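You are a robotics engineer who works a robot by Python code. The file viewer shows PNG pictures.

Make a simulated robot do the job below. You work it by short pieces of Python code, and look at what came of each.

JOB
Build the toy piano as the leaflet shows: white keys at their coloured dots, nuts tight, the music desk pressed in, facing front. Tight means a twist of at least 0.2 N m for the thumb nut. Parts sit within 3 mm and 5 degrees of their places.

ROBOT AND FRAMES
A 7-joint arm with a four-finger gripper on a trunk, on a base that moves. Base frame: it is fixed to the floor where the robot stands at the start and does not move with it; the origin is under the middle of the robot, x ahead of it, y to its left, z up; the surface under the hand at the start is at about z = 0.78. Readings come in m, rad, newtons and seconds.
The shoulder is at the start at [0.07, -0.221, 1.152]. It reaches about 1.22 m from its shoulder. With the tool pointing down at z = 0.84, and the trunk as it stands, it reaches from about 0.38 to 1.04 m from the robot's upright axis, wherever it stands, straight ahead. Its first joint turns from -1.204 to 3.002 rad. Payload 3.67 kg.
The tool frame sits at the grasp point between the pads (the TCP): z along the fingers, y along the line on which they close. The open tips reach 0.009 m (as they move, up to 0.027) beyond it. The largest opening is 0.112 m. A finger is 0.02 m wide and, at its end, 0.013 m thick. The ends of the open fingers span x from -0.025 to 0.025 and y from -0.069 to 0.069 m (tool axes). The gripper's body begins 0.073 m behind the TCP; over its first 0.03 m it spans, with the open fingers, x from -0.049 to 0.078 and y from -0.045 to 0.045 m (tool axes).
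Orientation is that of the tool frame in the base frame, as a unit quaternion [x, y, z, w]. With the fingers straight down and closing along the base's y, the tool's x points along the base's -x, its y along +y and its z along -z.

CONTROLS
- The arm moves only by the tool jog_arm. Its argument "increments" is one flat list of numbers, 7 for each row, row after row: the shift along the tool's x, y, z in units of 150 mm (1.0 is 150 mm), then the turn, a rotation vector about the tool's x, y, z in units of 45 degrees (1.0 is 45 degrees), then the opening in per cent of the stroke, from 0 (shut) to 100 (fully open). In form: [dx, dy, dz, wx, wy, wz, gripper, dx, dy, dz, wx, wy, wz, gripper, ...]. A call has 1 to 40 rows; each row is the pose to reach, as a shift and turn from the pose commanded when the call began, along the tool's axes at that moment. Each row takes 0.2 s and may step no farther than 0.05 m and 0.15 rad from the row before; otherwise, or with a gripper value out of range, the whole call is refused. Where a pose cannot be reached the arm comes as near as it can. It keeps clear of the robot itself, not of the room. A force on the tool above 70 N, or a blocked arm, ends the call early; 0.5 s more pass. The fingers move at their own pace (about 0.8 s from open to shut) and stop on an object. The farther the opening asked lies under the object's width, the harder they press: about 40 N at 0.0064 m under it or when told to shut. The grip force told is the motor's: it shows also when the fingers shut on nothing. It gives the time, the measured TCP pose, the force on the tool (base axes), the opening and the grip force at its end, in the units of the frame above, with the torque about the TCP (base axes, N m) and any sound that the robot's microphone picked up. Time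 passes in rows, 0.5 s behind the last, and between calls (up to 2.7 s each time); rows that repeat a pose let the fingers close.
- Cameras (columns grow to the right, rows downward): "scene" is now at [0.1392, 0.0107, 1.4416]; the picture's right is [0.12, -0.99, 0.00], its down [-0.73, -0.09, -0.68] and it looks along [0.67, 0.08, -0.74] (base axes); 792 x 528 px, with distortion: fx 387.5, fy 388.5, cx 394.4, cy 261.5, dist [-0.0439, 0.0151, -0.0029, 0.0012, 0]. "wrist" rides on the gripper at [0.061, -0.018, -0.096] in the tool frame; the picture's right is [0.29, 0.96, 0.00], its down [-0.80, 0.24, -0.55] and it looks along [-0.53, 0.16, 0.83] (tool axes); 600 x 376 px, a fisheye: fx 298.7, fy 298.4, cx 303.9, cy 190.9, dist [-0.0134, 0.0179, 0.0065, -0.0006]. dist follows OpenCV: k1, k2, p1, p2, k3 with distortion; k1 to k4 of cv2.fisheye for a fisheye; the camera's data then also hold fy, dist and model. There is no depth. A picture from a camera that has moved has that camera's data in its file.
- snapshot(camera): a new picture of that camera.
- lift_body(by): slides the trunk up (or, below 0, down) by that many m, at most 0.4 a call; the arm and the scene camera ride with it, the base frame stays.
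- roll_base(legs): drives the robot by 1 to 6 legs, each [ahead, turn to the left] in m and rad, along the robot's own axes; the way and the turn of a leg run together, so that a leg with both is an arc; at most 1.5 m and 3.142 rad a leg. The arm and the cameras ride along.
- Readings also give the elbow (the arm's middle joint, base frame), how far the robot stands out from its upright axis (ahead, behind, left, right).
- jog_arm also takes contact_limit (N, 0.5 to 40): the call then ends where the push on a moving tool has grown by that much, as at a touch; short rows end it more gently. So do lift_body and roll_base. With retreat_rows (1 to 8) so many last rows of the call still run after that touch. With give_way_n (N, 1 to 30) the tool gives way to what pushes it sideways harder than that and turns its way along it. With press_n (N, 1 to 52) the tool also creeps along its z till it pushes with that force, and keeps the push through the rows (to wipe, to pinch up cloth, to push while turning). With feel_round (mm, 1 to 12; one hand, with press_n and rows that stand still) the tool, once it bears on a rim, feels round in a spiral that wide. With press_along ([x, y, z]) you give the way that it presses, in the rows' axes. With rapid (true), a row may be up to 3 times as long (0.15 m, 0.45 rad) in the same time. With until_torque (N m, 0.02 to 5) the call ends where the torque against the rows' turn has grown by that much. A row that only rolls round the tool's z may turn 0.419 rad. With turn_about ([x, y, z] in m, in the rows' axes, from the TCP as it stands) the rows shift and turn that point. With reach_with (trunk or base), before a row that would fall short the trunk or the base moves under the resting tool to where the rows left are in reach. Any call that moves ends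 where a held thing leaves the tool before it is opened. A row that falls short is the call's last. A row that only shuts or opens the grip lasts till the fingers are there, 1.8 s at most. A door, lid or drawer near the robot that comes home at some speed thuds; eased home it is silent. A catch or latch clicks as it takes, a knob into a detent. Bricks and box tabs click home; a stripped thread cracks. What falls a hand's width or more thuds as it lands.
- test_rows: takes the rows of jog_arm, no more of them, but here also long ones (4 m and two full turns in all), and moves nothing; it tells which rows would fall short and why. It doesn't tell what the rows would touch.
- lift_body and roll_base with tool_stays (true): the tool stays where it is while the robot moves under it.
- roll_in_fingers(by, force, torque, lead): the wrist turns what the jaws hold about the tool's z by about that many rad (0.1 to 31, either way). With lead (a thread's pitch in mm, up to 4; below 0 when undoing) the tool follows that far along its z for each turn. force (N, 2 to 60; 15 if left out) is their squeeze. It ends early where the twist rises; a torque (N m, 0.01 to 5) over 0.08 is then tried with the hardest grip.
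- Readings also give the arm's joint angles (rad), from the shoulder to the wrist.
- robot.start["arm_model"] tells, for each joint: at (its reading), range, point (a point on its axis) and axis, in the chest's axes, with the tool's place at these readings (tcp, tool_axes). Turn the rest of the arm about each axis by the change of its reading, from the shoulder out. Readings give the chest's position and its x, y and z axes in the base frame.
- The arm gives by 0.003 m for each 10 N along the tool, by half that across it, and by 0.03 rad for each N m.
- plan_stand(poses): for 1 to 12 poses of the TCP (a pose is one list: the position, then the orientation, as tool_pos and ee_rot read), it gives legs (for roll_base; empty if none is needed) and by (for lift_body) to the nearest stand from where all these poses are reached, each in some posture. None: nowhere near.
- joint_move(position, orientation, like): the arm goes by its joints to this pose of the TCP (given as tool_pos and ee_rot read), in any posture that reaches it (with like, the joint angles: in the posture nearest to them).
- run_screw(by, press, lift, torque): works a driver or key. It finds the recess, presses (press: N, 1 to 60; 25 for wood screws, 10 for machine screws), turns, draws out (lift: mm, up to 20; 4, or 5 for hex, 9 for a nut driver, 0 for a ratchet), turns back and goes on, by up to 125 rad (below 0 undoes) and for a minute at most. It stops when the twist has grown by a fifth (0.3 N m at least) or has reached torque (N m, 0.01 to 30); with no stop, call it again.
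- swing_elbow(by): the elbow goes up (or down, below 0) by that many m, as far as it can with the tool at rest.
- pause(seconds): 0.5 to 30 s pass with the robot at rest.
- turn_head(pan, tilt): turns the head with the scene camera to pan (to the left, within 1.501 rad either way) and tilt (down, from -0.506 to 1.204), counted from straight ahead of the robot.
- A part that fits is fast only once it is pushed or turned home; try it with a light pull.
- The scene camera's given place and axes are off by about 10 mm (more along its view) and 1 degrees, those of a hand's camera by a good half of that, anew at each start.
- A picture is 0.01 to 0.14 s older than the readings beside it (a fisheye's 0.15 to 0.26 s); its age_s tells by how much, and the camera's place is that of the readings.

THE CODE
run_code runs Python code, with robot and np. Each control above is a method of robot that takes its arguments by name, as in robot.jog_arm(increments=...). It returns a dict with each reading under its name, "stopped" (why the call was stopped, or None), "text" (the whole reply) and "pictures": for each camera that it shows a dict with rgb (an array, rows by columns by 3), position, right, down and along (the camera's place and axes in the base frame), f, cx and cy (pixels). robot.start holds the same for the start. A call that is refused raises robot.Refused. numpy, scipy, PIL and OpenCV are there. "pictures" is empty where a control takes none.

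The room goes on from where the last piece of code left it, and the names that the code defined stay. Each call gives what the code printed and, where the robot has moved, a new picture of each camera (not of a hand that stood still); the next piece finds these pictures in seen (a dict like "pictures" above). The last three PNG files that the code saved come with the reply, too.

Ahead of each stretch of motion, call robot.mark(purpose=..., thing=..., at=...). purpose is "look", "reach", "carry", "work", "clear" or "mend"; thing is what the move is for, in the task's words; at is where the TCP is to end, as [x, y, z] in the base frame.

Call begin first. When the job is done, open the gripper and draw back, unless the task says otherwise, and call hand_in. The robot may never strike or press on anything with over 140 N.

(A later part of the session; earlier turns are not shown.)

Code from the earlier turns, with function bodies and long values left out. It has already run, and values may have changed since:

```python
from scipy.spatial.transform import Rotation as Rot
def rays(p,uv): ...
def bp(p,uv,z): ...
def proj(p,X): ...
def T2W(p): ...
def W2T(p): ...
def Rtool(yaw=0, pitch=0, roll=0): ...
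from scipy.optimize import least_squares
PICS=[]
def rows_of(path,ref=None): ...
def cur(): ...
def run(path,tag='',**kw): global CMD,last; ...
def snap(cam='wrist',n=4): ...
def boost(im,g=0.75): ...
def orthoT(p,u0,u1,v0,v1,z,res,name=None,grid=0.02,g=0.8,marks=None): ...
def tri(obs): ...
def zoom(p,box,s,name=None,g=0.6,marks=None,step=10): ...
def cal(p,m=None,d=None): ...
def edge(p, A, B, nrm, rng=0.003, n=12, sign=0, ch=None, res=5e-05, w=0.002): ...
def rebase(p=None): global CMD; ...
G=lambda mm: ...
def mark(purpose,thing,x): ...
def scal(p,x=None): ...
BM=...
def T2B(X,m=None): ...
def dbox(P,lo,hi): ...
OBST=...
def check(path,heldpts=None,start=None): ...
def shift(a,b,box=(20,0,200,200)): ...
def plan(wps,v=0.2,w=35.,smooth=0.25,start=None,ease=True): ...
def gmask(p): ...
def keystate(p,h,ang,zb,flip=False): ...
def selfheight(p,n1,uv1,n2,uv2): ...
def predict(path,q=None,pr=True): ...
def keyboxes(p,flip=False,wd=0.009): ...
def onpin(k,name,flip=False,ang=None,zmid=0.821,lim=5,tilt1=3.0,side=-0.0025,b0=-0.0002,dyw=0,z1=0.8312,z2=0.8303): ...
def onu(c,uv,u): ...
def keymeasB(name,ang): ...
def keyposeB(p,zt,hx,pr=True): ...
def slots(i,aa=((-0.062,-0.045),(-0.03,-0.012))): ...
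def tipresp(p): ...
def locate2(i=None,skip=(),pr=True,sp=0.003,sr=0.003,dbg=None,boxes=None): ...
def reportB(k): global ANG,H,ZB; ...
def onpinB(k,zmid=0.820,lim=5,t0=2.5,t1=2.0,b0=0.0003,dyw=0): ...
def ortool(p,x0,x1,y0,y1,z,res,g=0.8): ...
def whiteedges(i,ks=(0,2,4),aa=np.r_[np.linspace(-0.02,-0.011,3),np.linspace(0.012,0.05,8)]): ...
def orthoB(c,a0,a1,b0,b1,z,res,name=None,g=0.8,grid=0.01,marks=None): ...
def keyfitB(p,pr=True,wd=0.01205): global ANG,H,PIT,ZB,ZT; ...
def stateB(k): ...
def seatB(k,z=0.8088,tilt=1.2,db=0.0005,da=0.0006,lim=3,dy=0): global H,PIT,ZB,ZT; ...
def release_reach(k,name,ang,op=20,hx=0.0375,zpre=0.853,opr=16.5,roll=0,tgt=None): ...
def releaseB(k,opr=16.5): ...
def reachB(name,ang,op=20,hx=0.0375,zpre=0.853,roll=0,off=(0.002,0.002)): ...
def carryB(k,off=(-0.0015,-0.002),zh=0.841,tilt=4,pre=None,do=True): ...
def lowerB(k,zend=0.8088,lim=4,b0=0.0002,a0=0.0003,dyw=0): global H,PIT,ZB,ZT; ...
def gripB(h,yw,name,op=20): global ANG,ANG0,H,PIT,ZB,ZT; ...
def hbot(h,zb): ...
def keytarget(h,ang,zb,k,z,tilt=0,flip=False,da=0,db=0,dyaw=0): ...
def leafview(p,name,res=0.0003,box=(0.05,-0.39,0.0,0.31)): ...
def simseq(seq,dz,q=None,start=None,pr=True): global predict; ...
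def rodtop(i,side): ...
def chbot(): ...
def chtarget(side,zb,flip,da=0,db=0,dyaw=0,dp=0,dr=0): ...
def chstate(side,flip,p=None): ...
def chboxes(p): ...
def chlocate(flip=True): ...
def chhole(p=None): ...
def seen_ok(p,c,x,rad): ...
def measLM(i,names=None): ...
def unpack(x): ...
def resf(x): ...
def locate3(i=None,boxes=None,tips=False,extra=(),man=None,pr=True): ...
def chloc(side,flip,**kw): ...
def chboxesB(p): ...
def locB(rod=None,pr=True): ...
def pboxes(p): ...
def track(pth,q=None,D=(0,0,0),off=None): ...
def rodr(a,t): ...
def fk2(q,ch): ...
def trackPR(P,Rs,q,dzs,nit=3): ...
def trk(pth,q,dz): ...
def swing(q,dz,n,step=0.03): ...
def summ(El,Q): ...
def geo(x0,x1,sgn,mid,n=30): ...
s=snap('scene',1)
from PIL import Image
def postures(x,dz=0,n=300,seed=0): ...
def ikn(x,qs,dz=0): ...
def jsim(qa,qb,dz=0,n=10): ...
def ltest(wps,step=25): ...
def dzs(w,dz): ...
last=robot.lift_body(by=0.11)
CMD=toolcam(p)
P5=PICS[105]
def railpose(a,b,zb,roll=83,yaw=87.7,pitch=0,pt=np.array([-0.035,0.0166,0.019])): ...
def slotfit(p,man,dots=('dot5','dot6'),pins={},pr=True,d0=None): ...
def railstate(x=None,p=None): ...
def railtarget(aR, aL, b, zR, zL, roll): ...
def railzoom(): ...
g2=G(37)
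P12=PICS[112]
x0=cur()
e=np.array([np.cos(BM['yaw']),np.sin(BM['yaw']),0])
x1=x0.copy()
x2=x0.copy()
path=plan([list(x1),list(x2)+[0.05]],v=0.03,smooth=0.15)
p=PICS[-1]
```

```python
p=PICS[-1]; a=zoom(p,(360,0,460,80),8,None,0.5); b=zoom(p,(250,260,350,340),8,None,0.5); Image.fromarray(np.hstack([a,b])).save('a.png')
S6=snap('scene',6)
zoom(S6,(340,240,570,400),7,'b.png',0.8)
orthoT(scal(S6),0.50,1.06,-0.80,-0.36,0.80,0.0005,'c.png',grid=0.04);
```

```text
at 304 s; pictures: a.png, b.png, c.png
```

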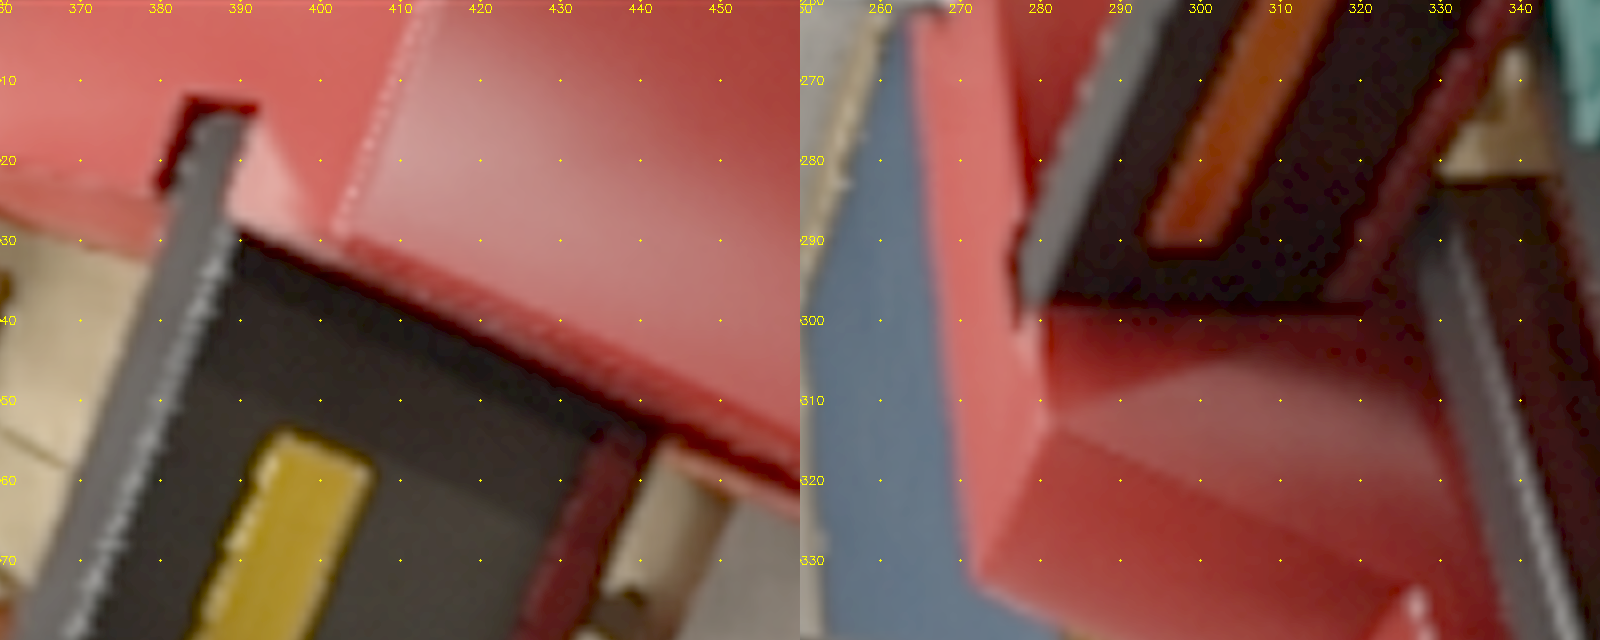

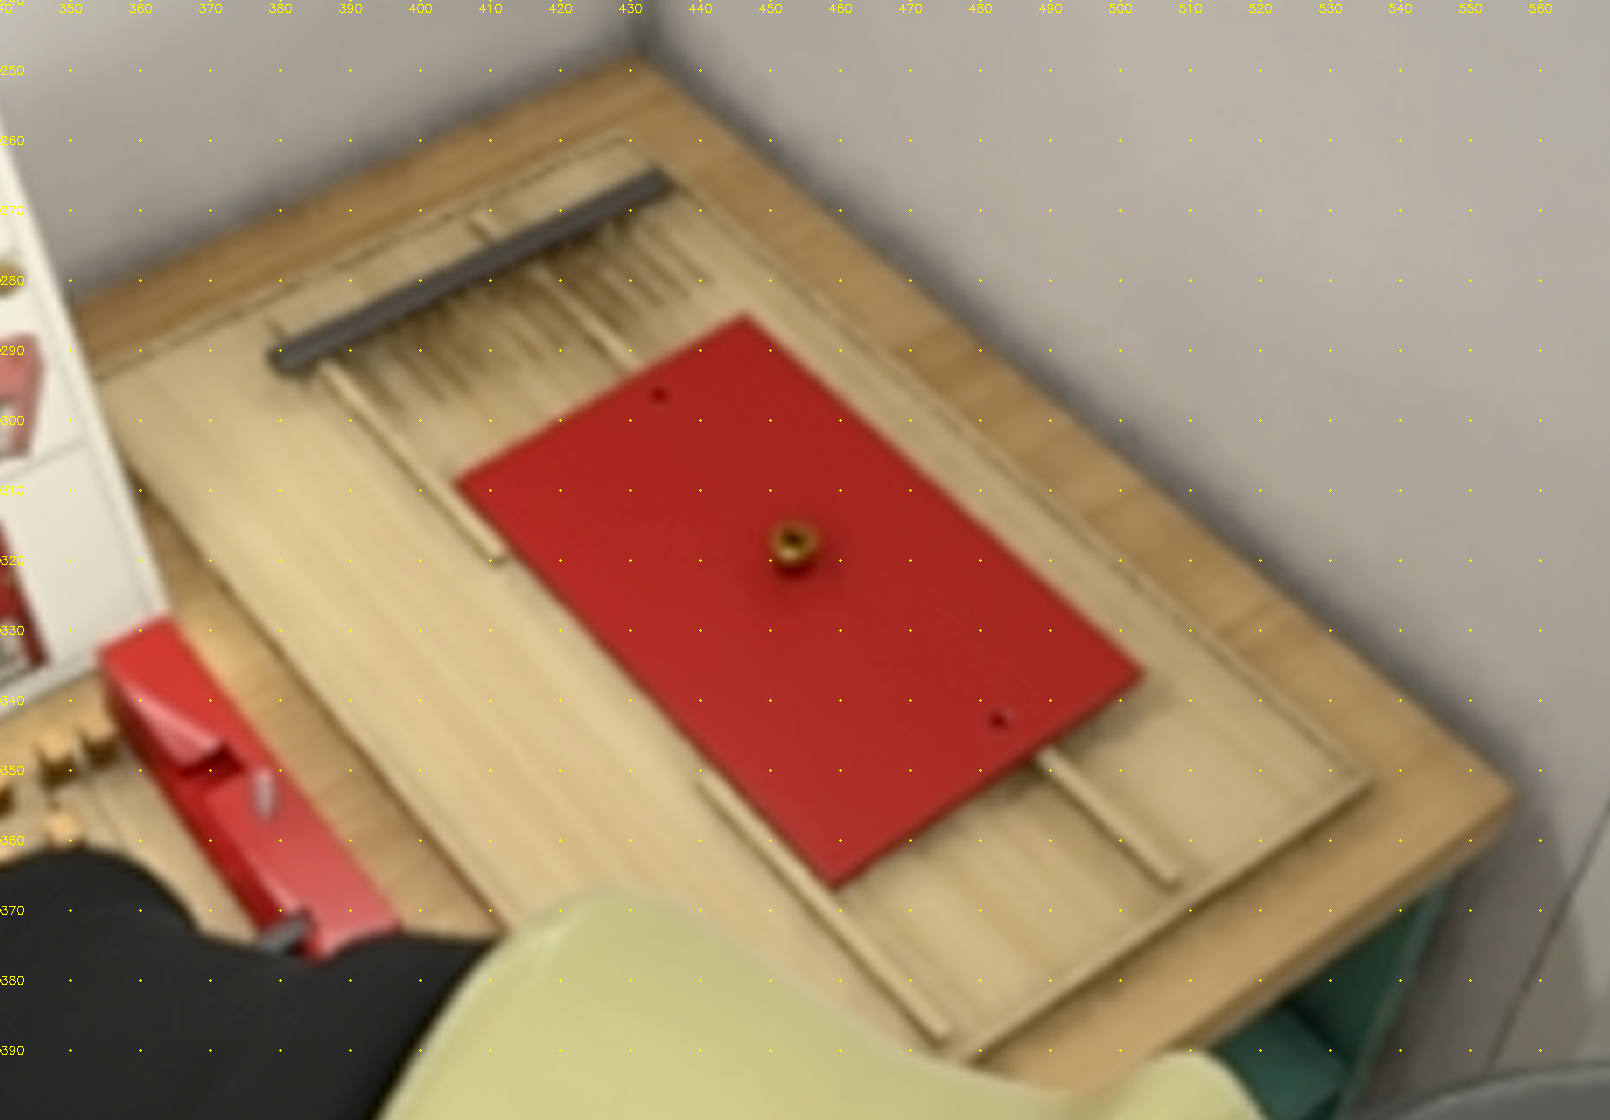

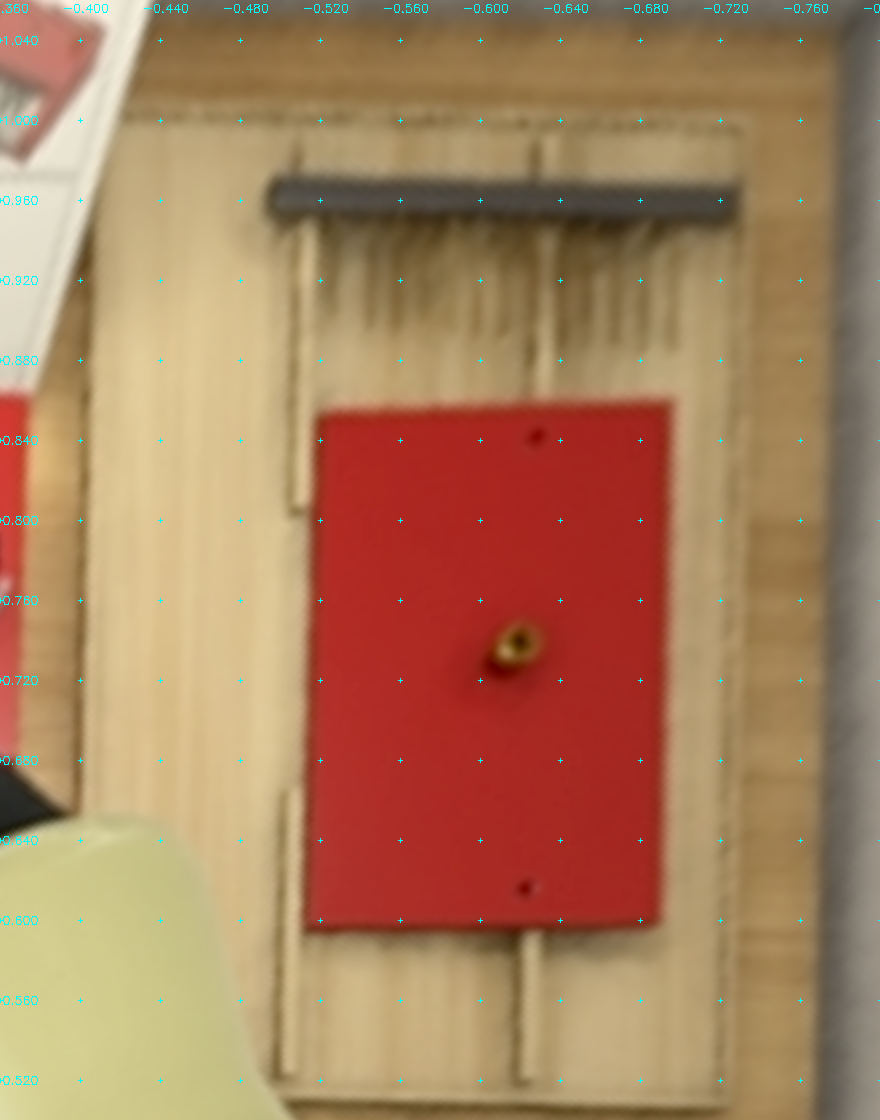

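```python
cs=scal(S6); print(W2T(bp(cs,[(379.5,290.3),(434.5,265.3)],0.806)).round(4))
def armcheck(path,q=None):
    El,Q=predict(path,q); ch=(np.array(last['chest position']),np.array(last['chest axes']).T); best={}
    for k,q_ in enumerate(Q):
        pts=W2T(fk2(q_,ch)[2]); S=np.vstack([pts[3]+(pts[5]-pts[3])*t for t in np.linspace(0,1,12)])
        for n in('shelf','wallR','wallB','leaflet','wallL'):
            d=OBST[n](S).min()-0.055
            if d<best.get(n,(9,))[0]: best[n]=(round(d,3),k)
    print('forearm clearance',{k:v for k,v in best.items() if v[0]<0.15}); return El,Q
g=G(30)
w=[[0.635,-0.265,0.93,70,0,72,g],[0.70,-0.38,0.955,-5,0,38,g],[0.85,-0.56,0.93,-72,0,6,g],[0.955,-0.612,0.885,-92,0,0,g],[0.956,-0.612,0.853,-92,0,0,g,0.08]]
path=plan(w,v=0.22,w=38); check(path); El,Q=armcheck(path); print(El[::3].round(2))
print(np.max([Rot.from_matrix(Rtool(*a[3:6]).T@Rtool(*b[3:6])).magnitude() for a,b in zip(path[:-1],path[1:])]))
pp=np.vstack([path,[0.956,-0.612,0.825,-92,0,0,g]]); print(robot.test_rows(increments=rows_of(pp,CMD))['text'])
```

```text
[[ 0.9631 -0.4969  0.806 ]
 [ 0.9543 -0.7219  0.806 ]]
rows 31 clearance mm: {'hand-rodR': (24, 10.5), 'hand-cheekR': (29, 2.4), 'hand-keys': (20, 0.0)}
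elbow end [ 0.61  -0.506  1.391] min v -0.532 max u 0.677 q end [ 1.7   0.91  0.25  0.94  2.63  0.79 -1.78] limit margin [0.79 0.16 2.21 0.17 0.24 0.07 1.06]
forearm clearance {'shelf': (np.float64(-0.002), 20), 'wallR': (np.float64(0.13), 27), 'wallB': (np.float64(0.051), 30), 'leaflet': (np.float64(0.141), 19)}
[[ 0.64  0.03  1.27]
 [ 0.67  0.01  1.39]
 [ 0.68 -0.04  1.49]
 [ 0.67 -0.11  1.56]
 [ 0.66 -0.18  1.6 ]
 [ 0.65 -0.31  1.61]
 [ 0.61 -0.43  1.58]
 [ 0.58 -0.5   1.54]
 [ 0.57 -0.53  1.49]
 [ 0.61 -0.51  1.41]
 [ 0.61 -0.51  1.39]]
0.13097649889137267
every row is in reach
at 304 s; pictures: scene, wrist
```

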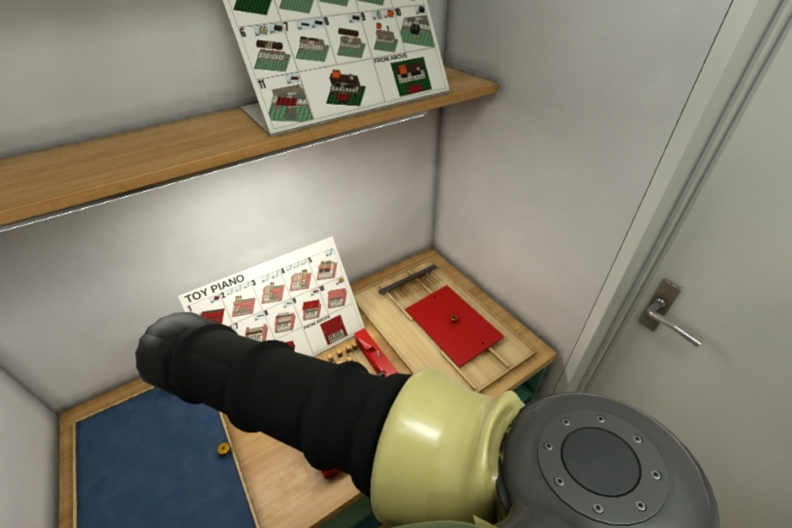

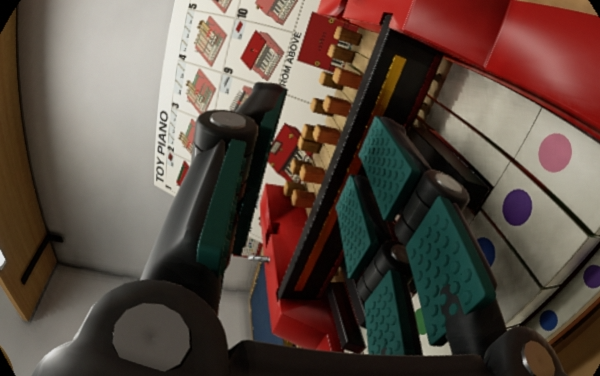

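```python
a=zoom(s,(0,20,440,170),4,None,0.8,step=20); b=zoom(S6,(60,60,500,230),4,None,0.8,step=20); Image.fromarray(np.vstack([a,b])).save('a.png')
print(W2T(scal(s)['position']),W2T(scal(S6)['position']))
```

```text
[ 0.1879 -0.0284  1.5875] [ 0.1875 -0.0281  1.6985]
at 304 s; pictures: a.png
```

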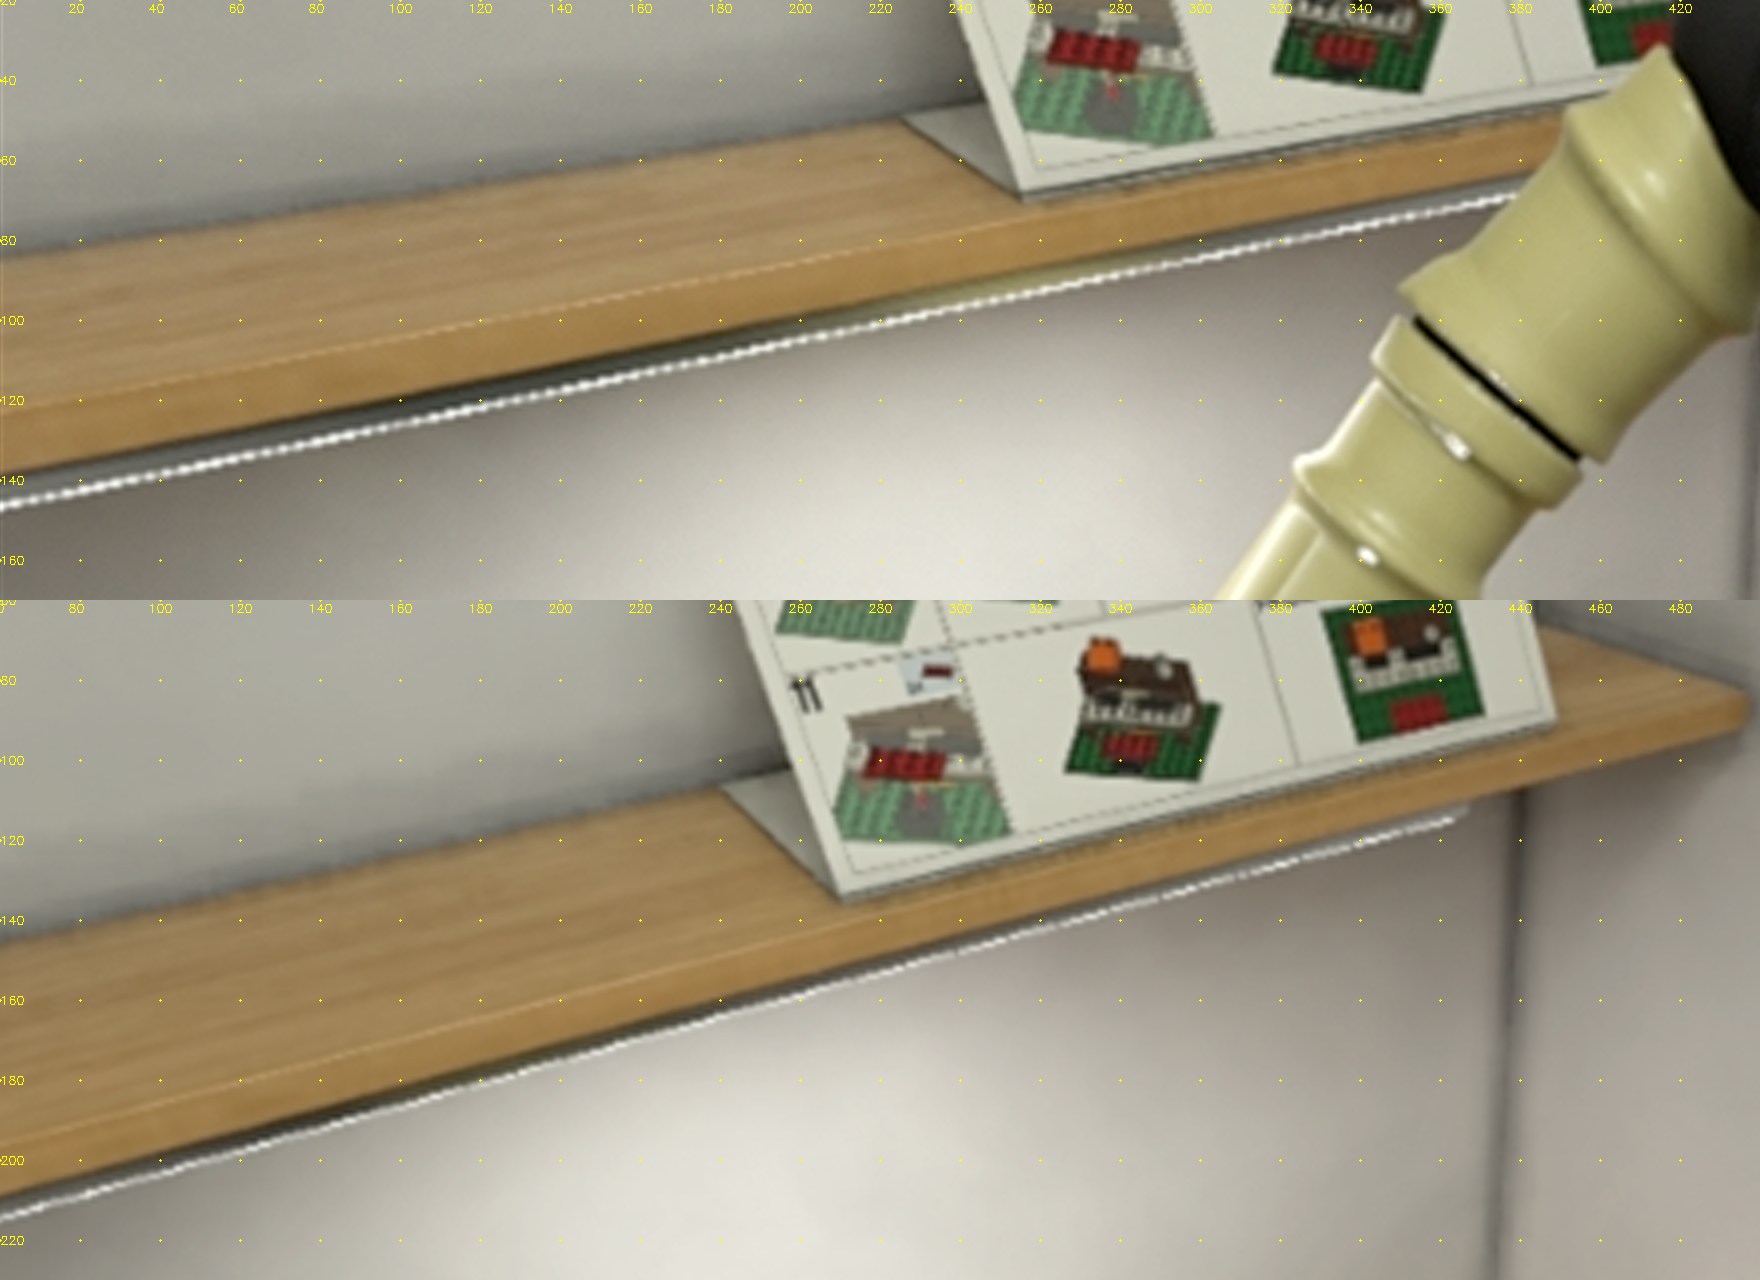

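```python
ca,cb=scal(s),scal(S6)
X,e=tri([(ca,np.array((256,70.))),(cb,np.array((271,136.)))]); print('card corner',W2T(X).round(3),e)
def line2(pa,pb):
    def f(y):
        r=[]
        for c,pts in((ca,pa),(cb,pb)):
            o=W2T(c['position']); D=W2T(rays(c,pts))
            for d in D:
                n=np.cross(d,[np.sin(0.035),np.cos(0.035),0]); n/=np.linalg.norm(n); r.append((np.array([y[0],-0.3,y[1]])-o)@n)
        return r
    r=least_squares(f,[0.85,1.33]); return r.x.round(3),np.round(r.fun,4)
print('front lower edge',line2([(0,138),(200,99.5),(380,65.5)],[(60,209.5),(260,157),(440,106.5)]))
print('lamp lower',line2([(0,148),(200,107),(370,71.5)],[(60,216),(260,161.5),(420,116)]))
```

```text
card corner [ 0.871 -0.229  1.423] [array([ 0.3, -0. ]), array([-0.2,  0. ])]
front lower edge (array([0.857, 1.398]), array([ 0.    ,  0.0002,  0.0001,  0.0019,  0.003 , -0.0052]))
lamp lower (array([0.861, 1.387]), array([ 0.0019,  0.001 , -0.0025,  0.0023,  0.002 , -0.0047]))
at 304 s; pictures: none, as the robot has not moved
```

```python
OBST['shelf']=lambda P:dbox(P,(0.84,-1,1.375),(1.1,1,1.7))
OBST['rail']=lambda Q:dbox(T2B(Q),[-0.009,-0.105,0.83],[0.003,0.105,0.8645])
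OBST['lid']=lambda Q:np.minimum(dbox(Q,[0.6,-0.70,0.78],[0.86,-0.51,0.81]),dbox(Q,[0.715,-0.62,0.78],[0.745,-0.59,0.825]))
w=[[0.63,-0.27,0.93,70,0,72,g],[0.67,-0.40,0.945,-5,0,38,g],[0.80,-0.55,0.895,-72,0,6,g],[0.95,-0.609,0.875,-92,0,0,g],[0.957,-0.610,0.853,-92,0,0,g,0.08]]
path=plan(w,v=0.22,w=38); check(path); El,Q=armcheck(path)
pp=np.vstack([path,[0.956,-0.612,0.825,-92,0,0,g]]); print(robot.test_rows(increments=rows_of(pp,CMD))['text'])
```

```text
rows 31 clearance mm: {'hand-rodR': (39, 9.8), 'hand-cheekR': (28, 2.4), 'hand-keys': (20, 0.0), 'hand-rail': (18, 1.7)}
elbow end [ 0.609 -0.508  1.39 ] min v -0.542 max u 0.681 q end [ 1.7   0.91  0.28  0.94  2.6   0.79 -1.77] limit margin [0.8  0.17 2.21 0.16 0.26 0.07 1.13]
forearm clearance {'shelf': (np.float64(0.077), 26), 'wallR': (np.float64(0.132), 29), 'wallB': (np.float64(0.05), 30)}
every row is in reach
at 304 s; pictures: scene, wrist
```

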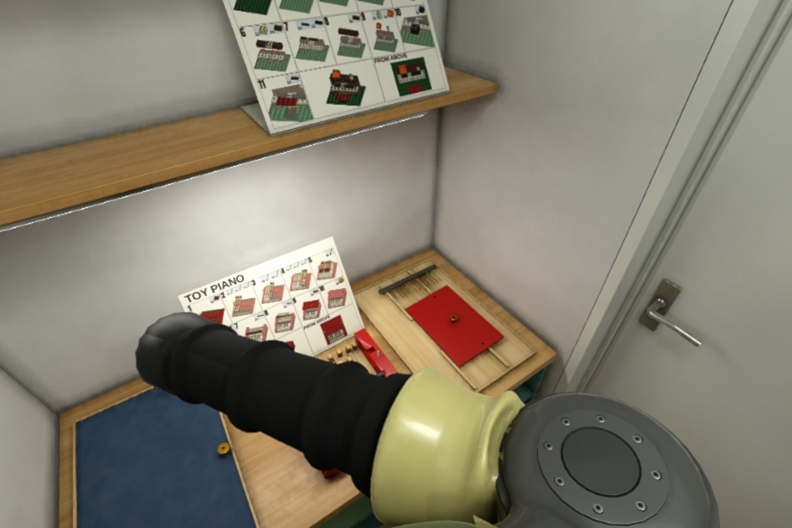

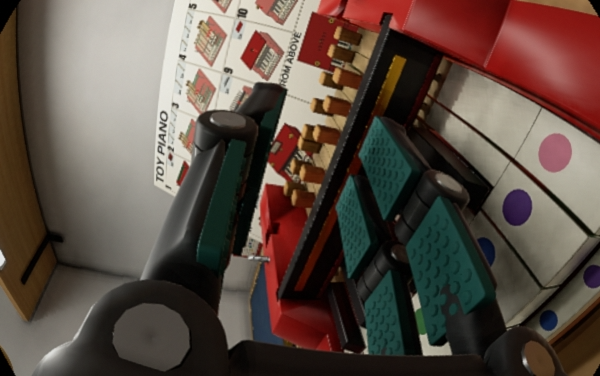

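```python
mark('reach','tine bar',path[-1]); run(path,'tine pre')
p=PICS[-1]; c=cal(p); orthoT(c,0.87,1.0,-0.75,-0.51,0.806,0.0002,'c.png',grid=0.02);
Image.fromarray(boost(p['rgb'],0.7)).resize((1500,940),Image.LANCZOS).save('a.png')
```

```text
stopped: None | t 311.0 | T [ 0.9606 -0.6125  0.8532] | F [-0.9, -0.6, -0.8] M [-0.05, -0.02, 0.03] | w 0.0308 0.1
  q [1.702, 0.949, 0.363, 0.97, 2.447, 0.805, -1.677] elbowT [ 0.599 -0.518  1.395] []
  # 115 cam-derived T [ 0.9601 -0.612   0.8533] [-92.05   0.22   0.15] | minus cmd mm [ 3.1 -2.   0.3] read-cmd [ 3.6 -2.5  0.2]
at 311 s; pictures: scene, wrist, c.png, a.png
```

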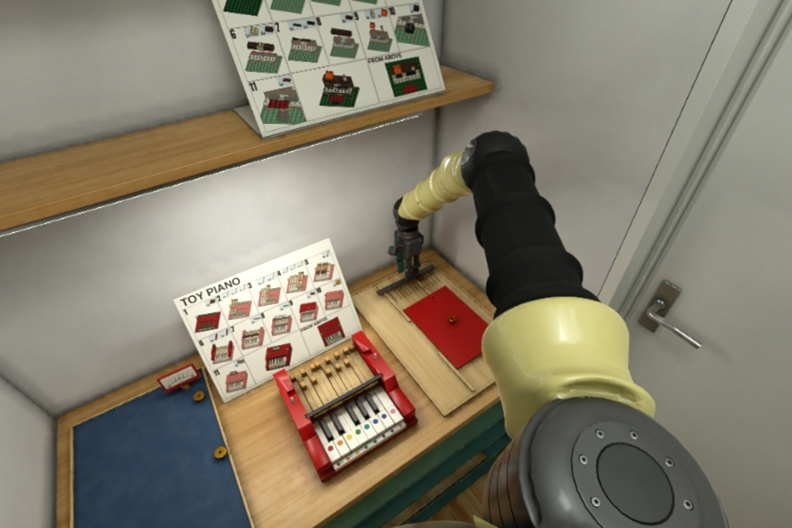

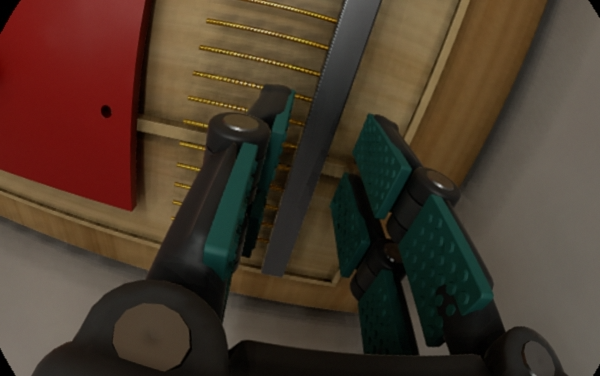

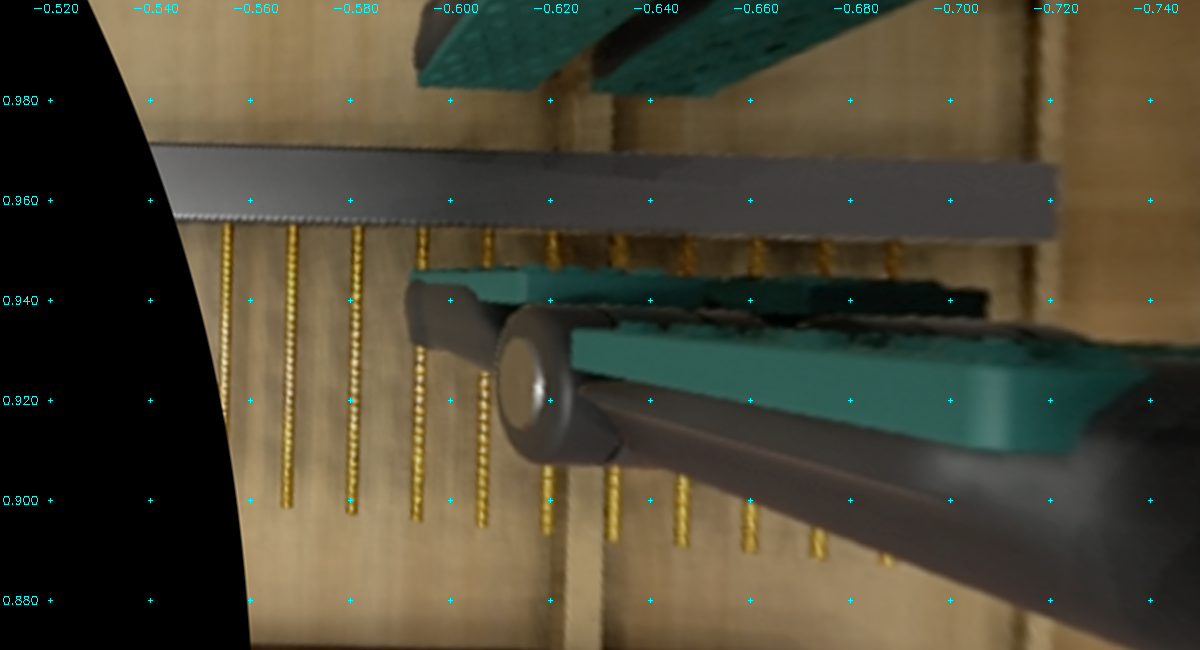

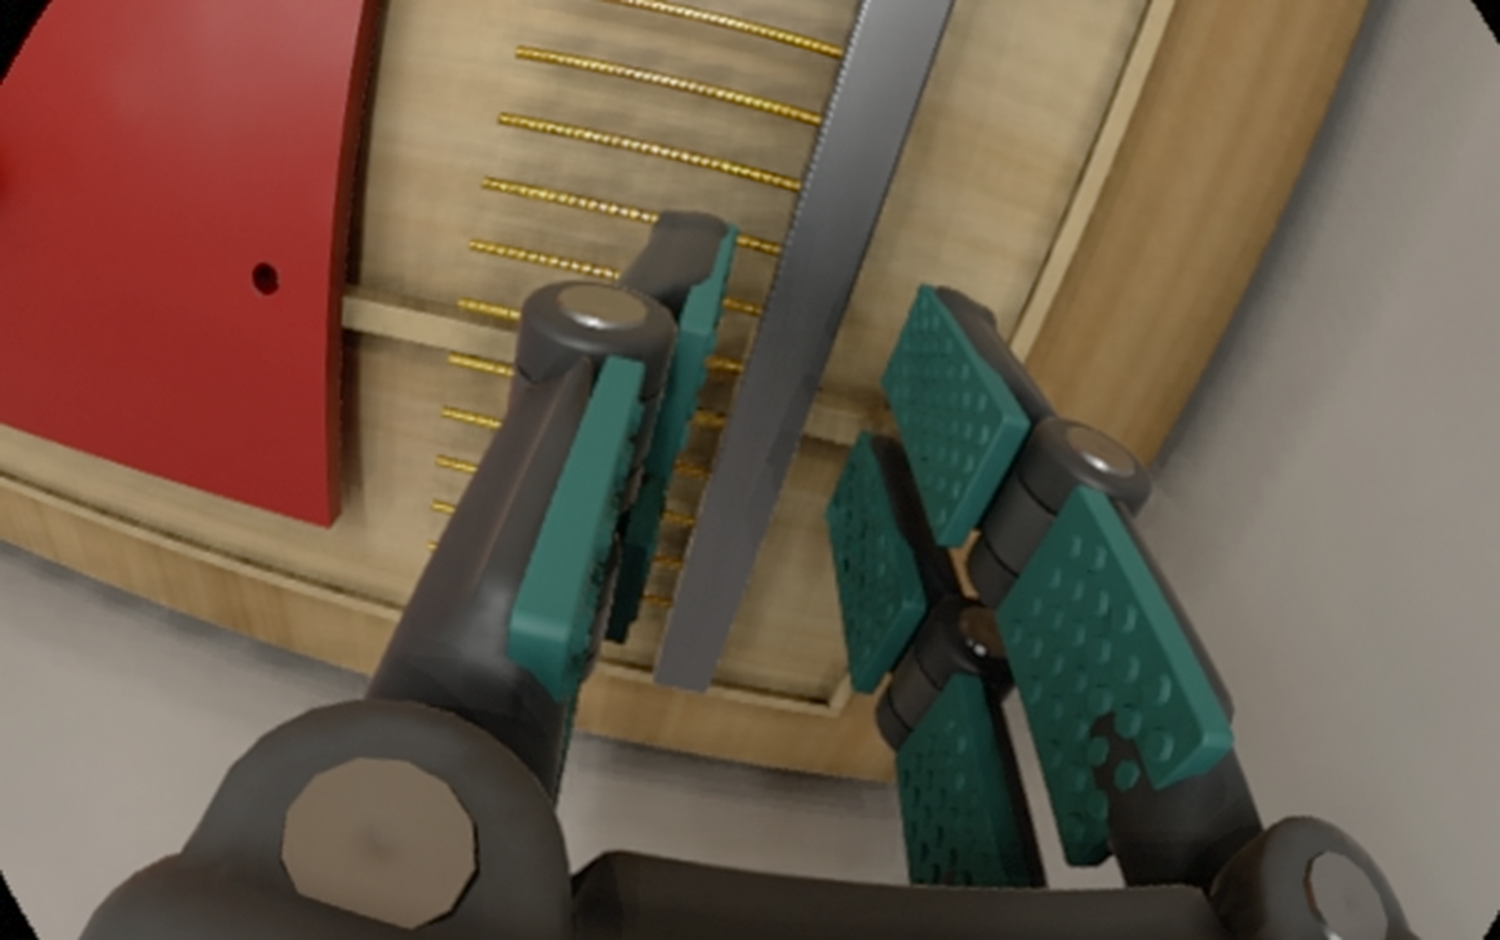

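```python
PT5=PICS[115]
a=zoom(PT5,(300,0,400,100),8,None,0.6); b=zoom(PT5,(230,190,330,290),8,None,0.6); Image.fromarray(np.hstack([a,b])).save('a.png')
ims=[]
for i in(100,101,102,103,104,105,106,107):
    c=cal(PICS[i],d=np.zeros(6)); uv=proj(c,T2W([[0.96,-0.50,0.8],[0.96,-0.72,0.8]])); print(i,uv.round(0).tolist())
a=zoom(PICS[104],(0,140,80,220),10,None,0.6); b=zoom(PICS[106],(520,245,600,325),10,None,0.5); Image.fromarray(np.hstack([a,b])).save('b.png')
a=zoom(PICS[102],(0,140,80,260),8,None,0.5); b=zoom(PICS[105],(510,240,600,360),8,None,0.5); Image.fromarray(np.hstack([a,b])).save('c.png')
```

```text
100 [[23.0, 205.0], [-48.0, 179.0]]
101 [[14.0, 211.0], [-57.0, 182.0]]
102 [[-17.0, 245.0], [-87.0, 207.0]]
103 [[7.0, 218.0], [-63.0, 187.0]]
104 [[49.0, 179.0], [-21.0, 158.0]]
105 [[661.0, 205.0], [549.0, 328.0]]
106 [[635.0, 268.0], [520.0, 367.0]]
107 [[667.0, 237.0], [542.0, 354.0]]
at 311 s; pictures: a.png, b.png, c.png
```

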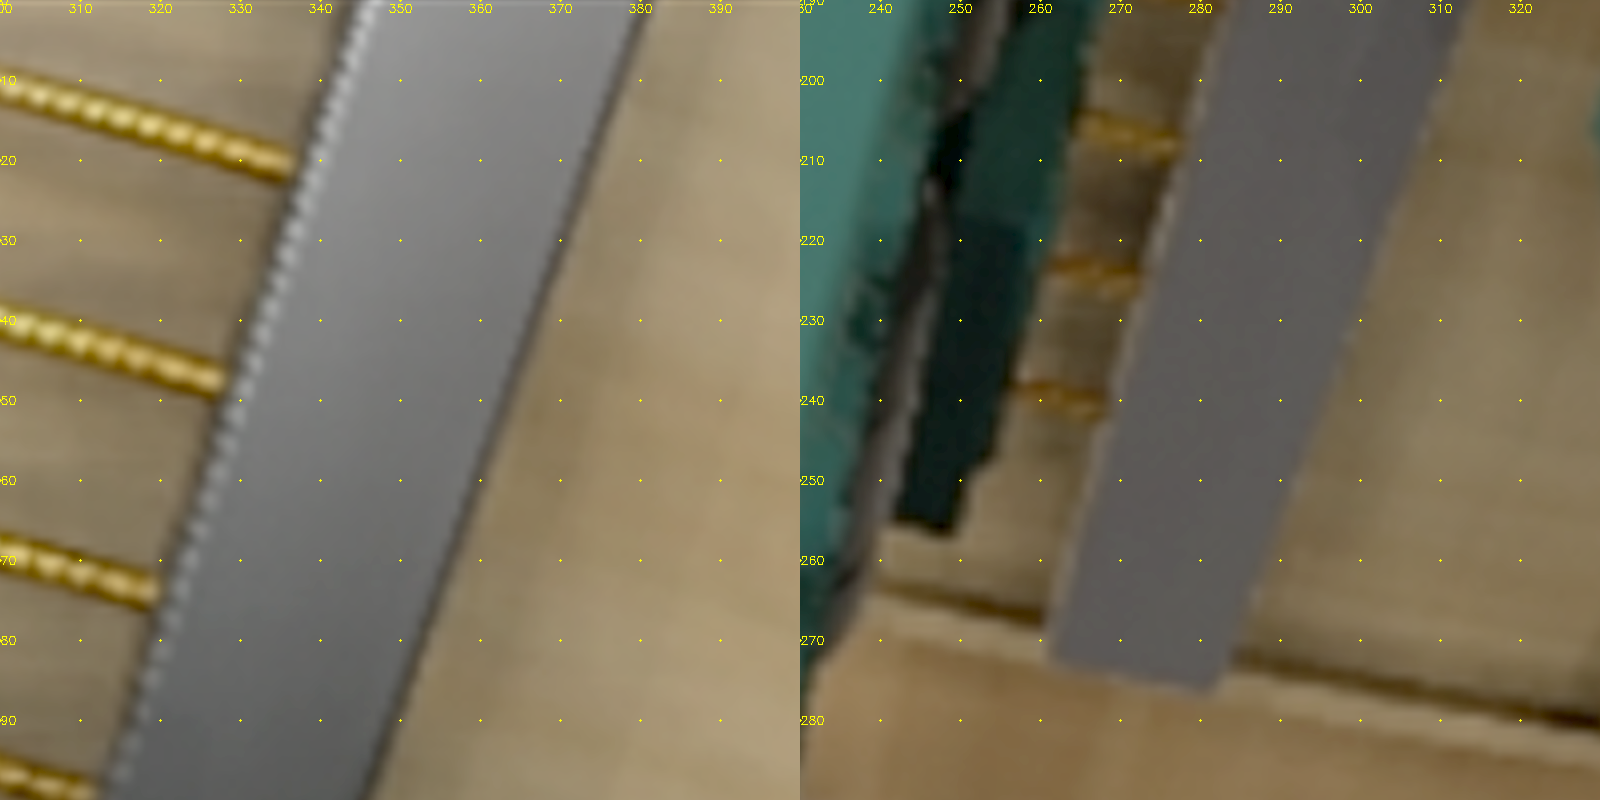

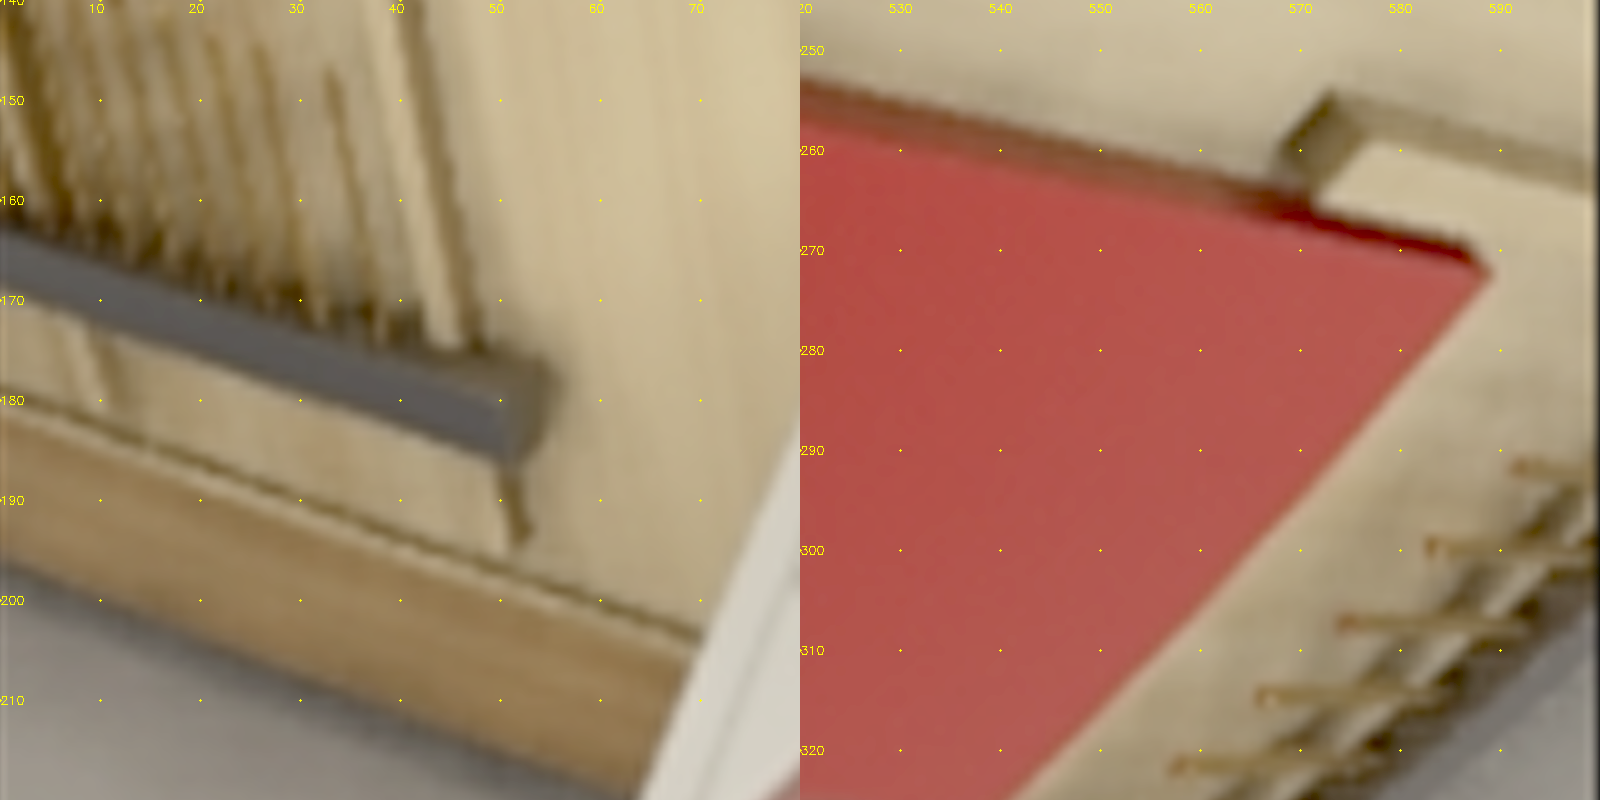

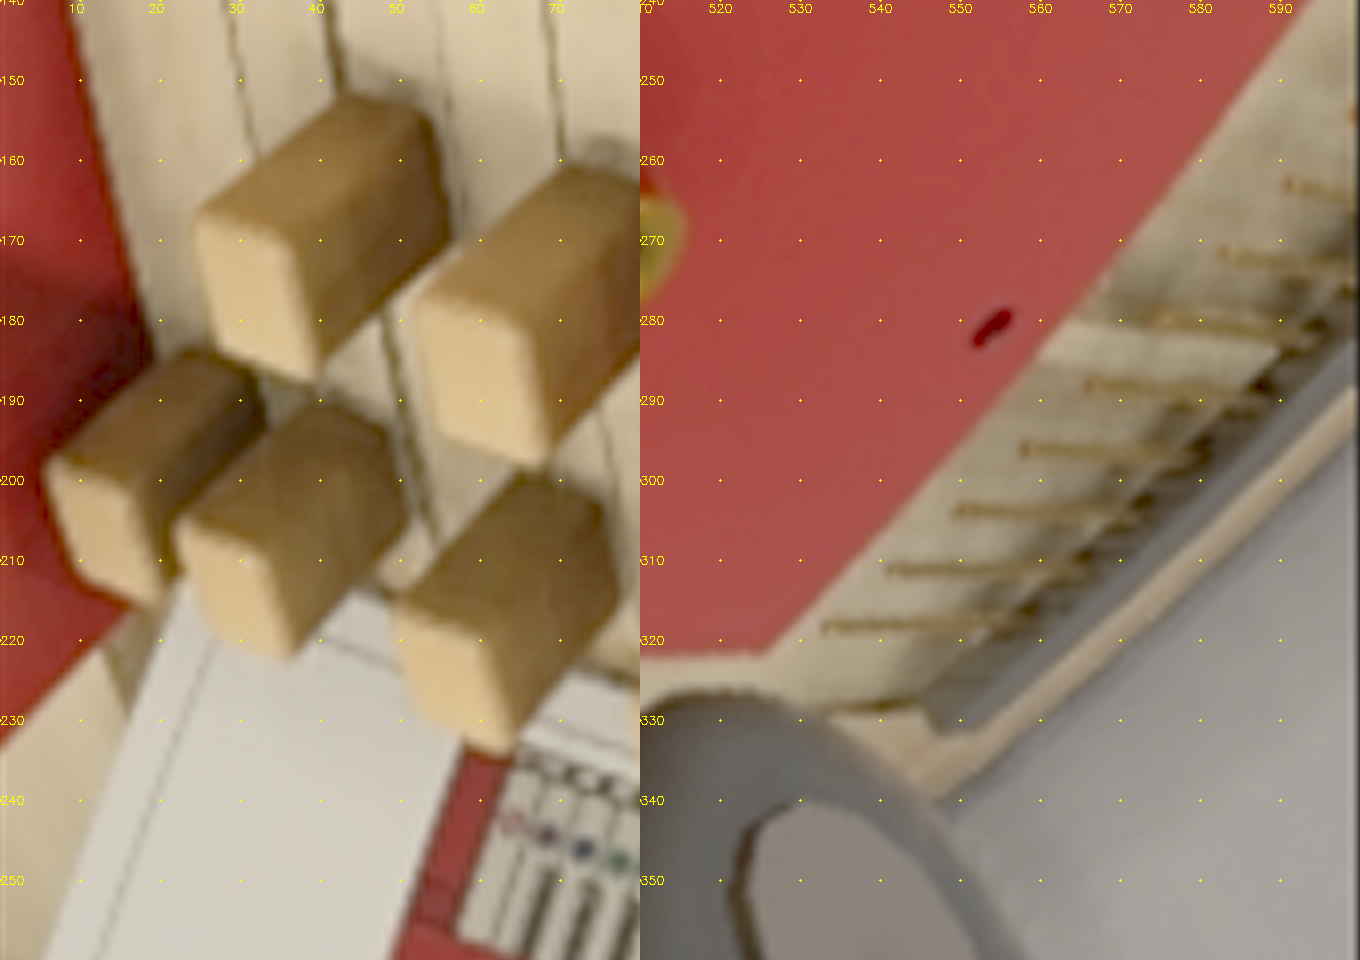

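```python
c15=cal(PT5); c5=cal(P5)
for nm,a,b in [('t0',(533,318.5),(172,218.7)),('t1',(541,311.3),(173.3,202.7)),('t2',(549.3,304),(175.2,184.5)),('t3',(557.7,296),(177.5,164.5)),('t4',(565.8,288),(180,143.3)),('topF',(547.5,331.5),(261.7,272.7)),('botF',(545,327.5),(262,262)),('topB',(551.5,331.5),(281.7,276.5)),('lidhole',(554,281),(105.8,111.3)),('lidcorner',(526,321.5),(132.8,210.7))]:
    X,e=tri([(c5,np.array(a)),(c15,np.array(b))]); print(nm,W2T(X).round(4),e)
for z in(0.806,0.803,0.800):
    A,Sa=edge(c15,[0.9712,-0.55,z],[0.968,-0.71,z],[1,0,0],0.003,9); B,Sb=edge(c15,[0.9560,-0.55,z],[0.9525,-0.71,z],[1,0,0],0.003,9,ch=(1,0,-1)); print(z,A[:,0].round(4),B[:,0].round(4),((A-B)[:,0]*1e3).round(1))
print(W2T(bp(c15,[(336.5,20.7),(328,47.8),(319.7,74),(268,240.7),(273,224.8)],0.80)).round(4))
```

```text
t0 [ 0.8854 -0.6939  0.8   ] [array([ 0., -0.]), array([-0.,  0.])]
t1 [ 0.8866 -0.6797  0.7998] [array([-0. ,  0.1]), array([ 0.1, -0.2])]
t2 [ 0.8879 -0.6653  0.7998] [array([ 0. , -0.1]), array([-0.1,  0.2])]
t3 [ 0.8891 -0.6508  0.7996] [array([ 0. , -0.1]), array([-0.1,  0.2])]
t4 [ 0.89   -0.6367  0.7995] [array([ 0.1, -0.2]), array([-0.1,  0.4])]
topF [ 0.9528 -0.7218  0.8049] [array([-0. ,  0.2]), array([ 0.1, -0.4])]
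botF [ 0.9517 -0.721   0.797 ] [array([ 0.1, -0.6]), array([-0.3,  1.1])]
topB [ 0.9676 -0.7238  0.804 ] [array([ 0. , -0.1]), array([-0.1,  0.2])]
lidhole [ 0.8421 -0.6238  0.8028] [array([ 0.1, -0.2]), array([-0.2,  0.4])]
lidcorner [ 0.8591 -0.6889  0.8072] [array([ 0. , -0.1]), array([-0.1,  0.1])]
0.806 [0.9716 0.9712 0.9706 0.9701 0.9696 0.9691 0.9686 0.968  0.9678] [0.9558 0.9552 0.955  0.9546 0.9542 0.9534 0.9535 0.9522 0.9522] [15.8 16.  15.6 15.5 15.4 15.7 15.1 15.9 15.6]
0.803 [0.9722 0.9718 0.9713 0.9707 0.9703 0.9697 0.9692 0.9687 0.9682] [0.956  0.9554 0.9554 0.9548 0.9546 0.9535 0.9538 0.9525 0.9522] [16.2 16.4 15.9 15.9 15.7 16.2 15.3 16.2 15.9]
0.8 [0.9729 0.9724 0.9719 0.9714 0.9709 0.9703 0.9697 0.9697 0.971 ] [0.9564 0.9557 0.9557 0.9551 0.9549 0.954  0.9542 0.9532 0.9526] [16.5 16.7 16.3 16.3 16.  16.3 15.5 16.5 18.4]
[[ 0.956  -0.5553  0.8   ]
 [ 0.9558 -0.569   0.8   ]
 [ 0.9555 -0.5825  0.8   ]
 [ 0.9521 -0.6942  0.8   ]
 [ 0.9527 -0.6796  0.8   ]]
at 311 s; pictures: none, as the robot has not moved
```

```python
rebase(PT5); g=G(24)
xg=[0.9627,-0.6055,0.8285,-91.4,0,0,g]
path=plan([[0.9627,-0.6055,0.839,-91.4,0,0,g],xg+[0.012]],v=0.025,smooth=0.15); print(path.round(4)); mark('reach','tine bar',xg); run(path,'tine low',contact_limit=2)
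p=PICS[-1]; c=cal(p); orthoT(c,0.87,1.0,-0.75,-0.51,0.80,0.0002,'c.png',grid=0.02); zoom(p,(230,50,420,260),5,'a.png',0.6)
```

```text
[[  0.9605  -0.611    0.8511 -91.945    0.189    0.1292  25.9035]
 [  0.9613  -0.609    0.8468 -91.7537   0.1226   0.0838  24.3193]
 [  0.962   -0.6071   0.8426 -91.562    0.0562   0.0384  22.7318]
 [  0.9627  -0.6056   0.8388 -91.4107   0.0037   0.0025  21.4792]
 [  0.9627  -0.6055   0.8364 -91.4      0.       0.      21.3904]
 [  0.9627  -0.6055   0.8341 -91.4      0.       0.      21.3904]
 [  0.9627  -0.6055   0.8318 -91.4      0.       0.      21.3904]
 [  0.9627  -0.6055   0.8296 -91.4      0.       0.      21.3904]
 [  0.9627  -0.6055   0.8285 -91.4      0.       0.      21.3904]]
stopped: None | t 313.1 | T [ 0.9625 -0.6043  0.829 ] | F [-0.5, 0.3, 0.6] M [0.01, -0.03, 0.01] | w 0.0238 0.3
  q [1.578, 0.944, 0.48, 0.883, 2.449, 0.829, -1.721] elbowT [ 0.599 -0.515  1.358] []
  # 116 cam-derived T [ 0.9611 -0.6039  0.8289] [-91.33   0.08   0.35] | minus cmd mm [-1.6  1.6  0.4] read-cmd [-0.2  1.2  0.5]
at 313 s; pictures: scene, wrist, c.png, a.png
```

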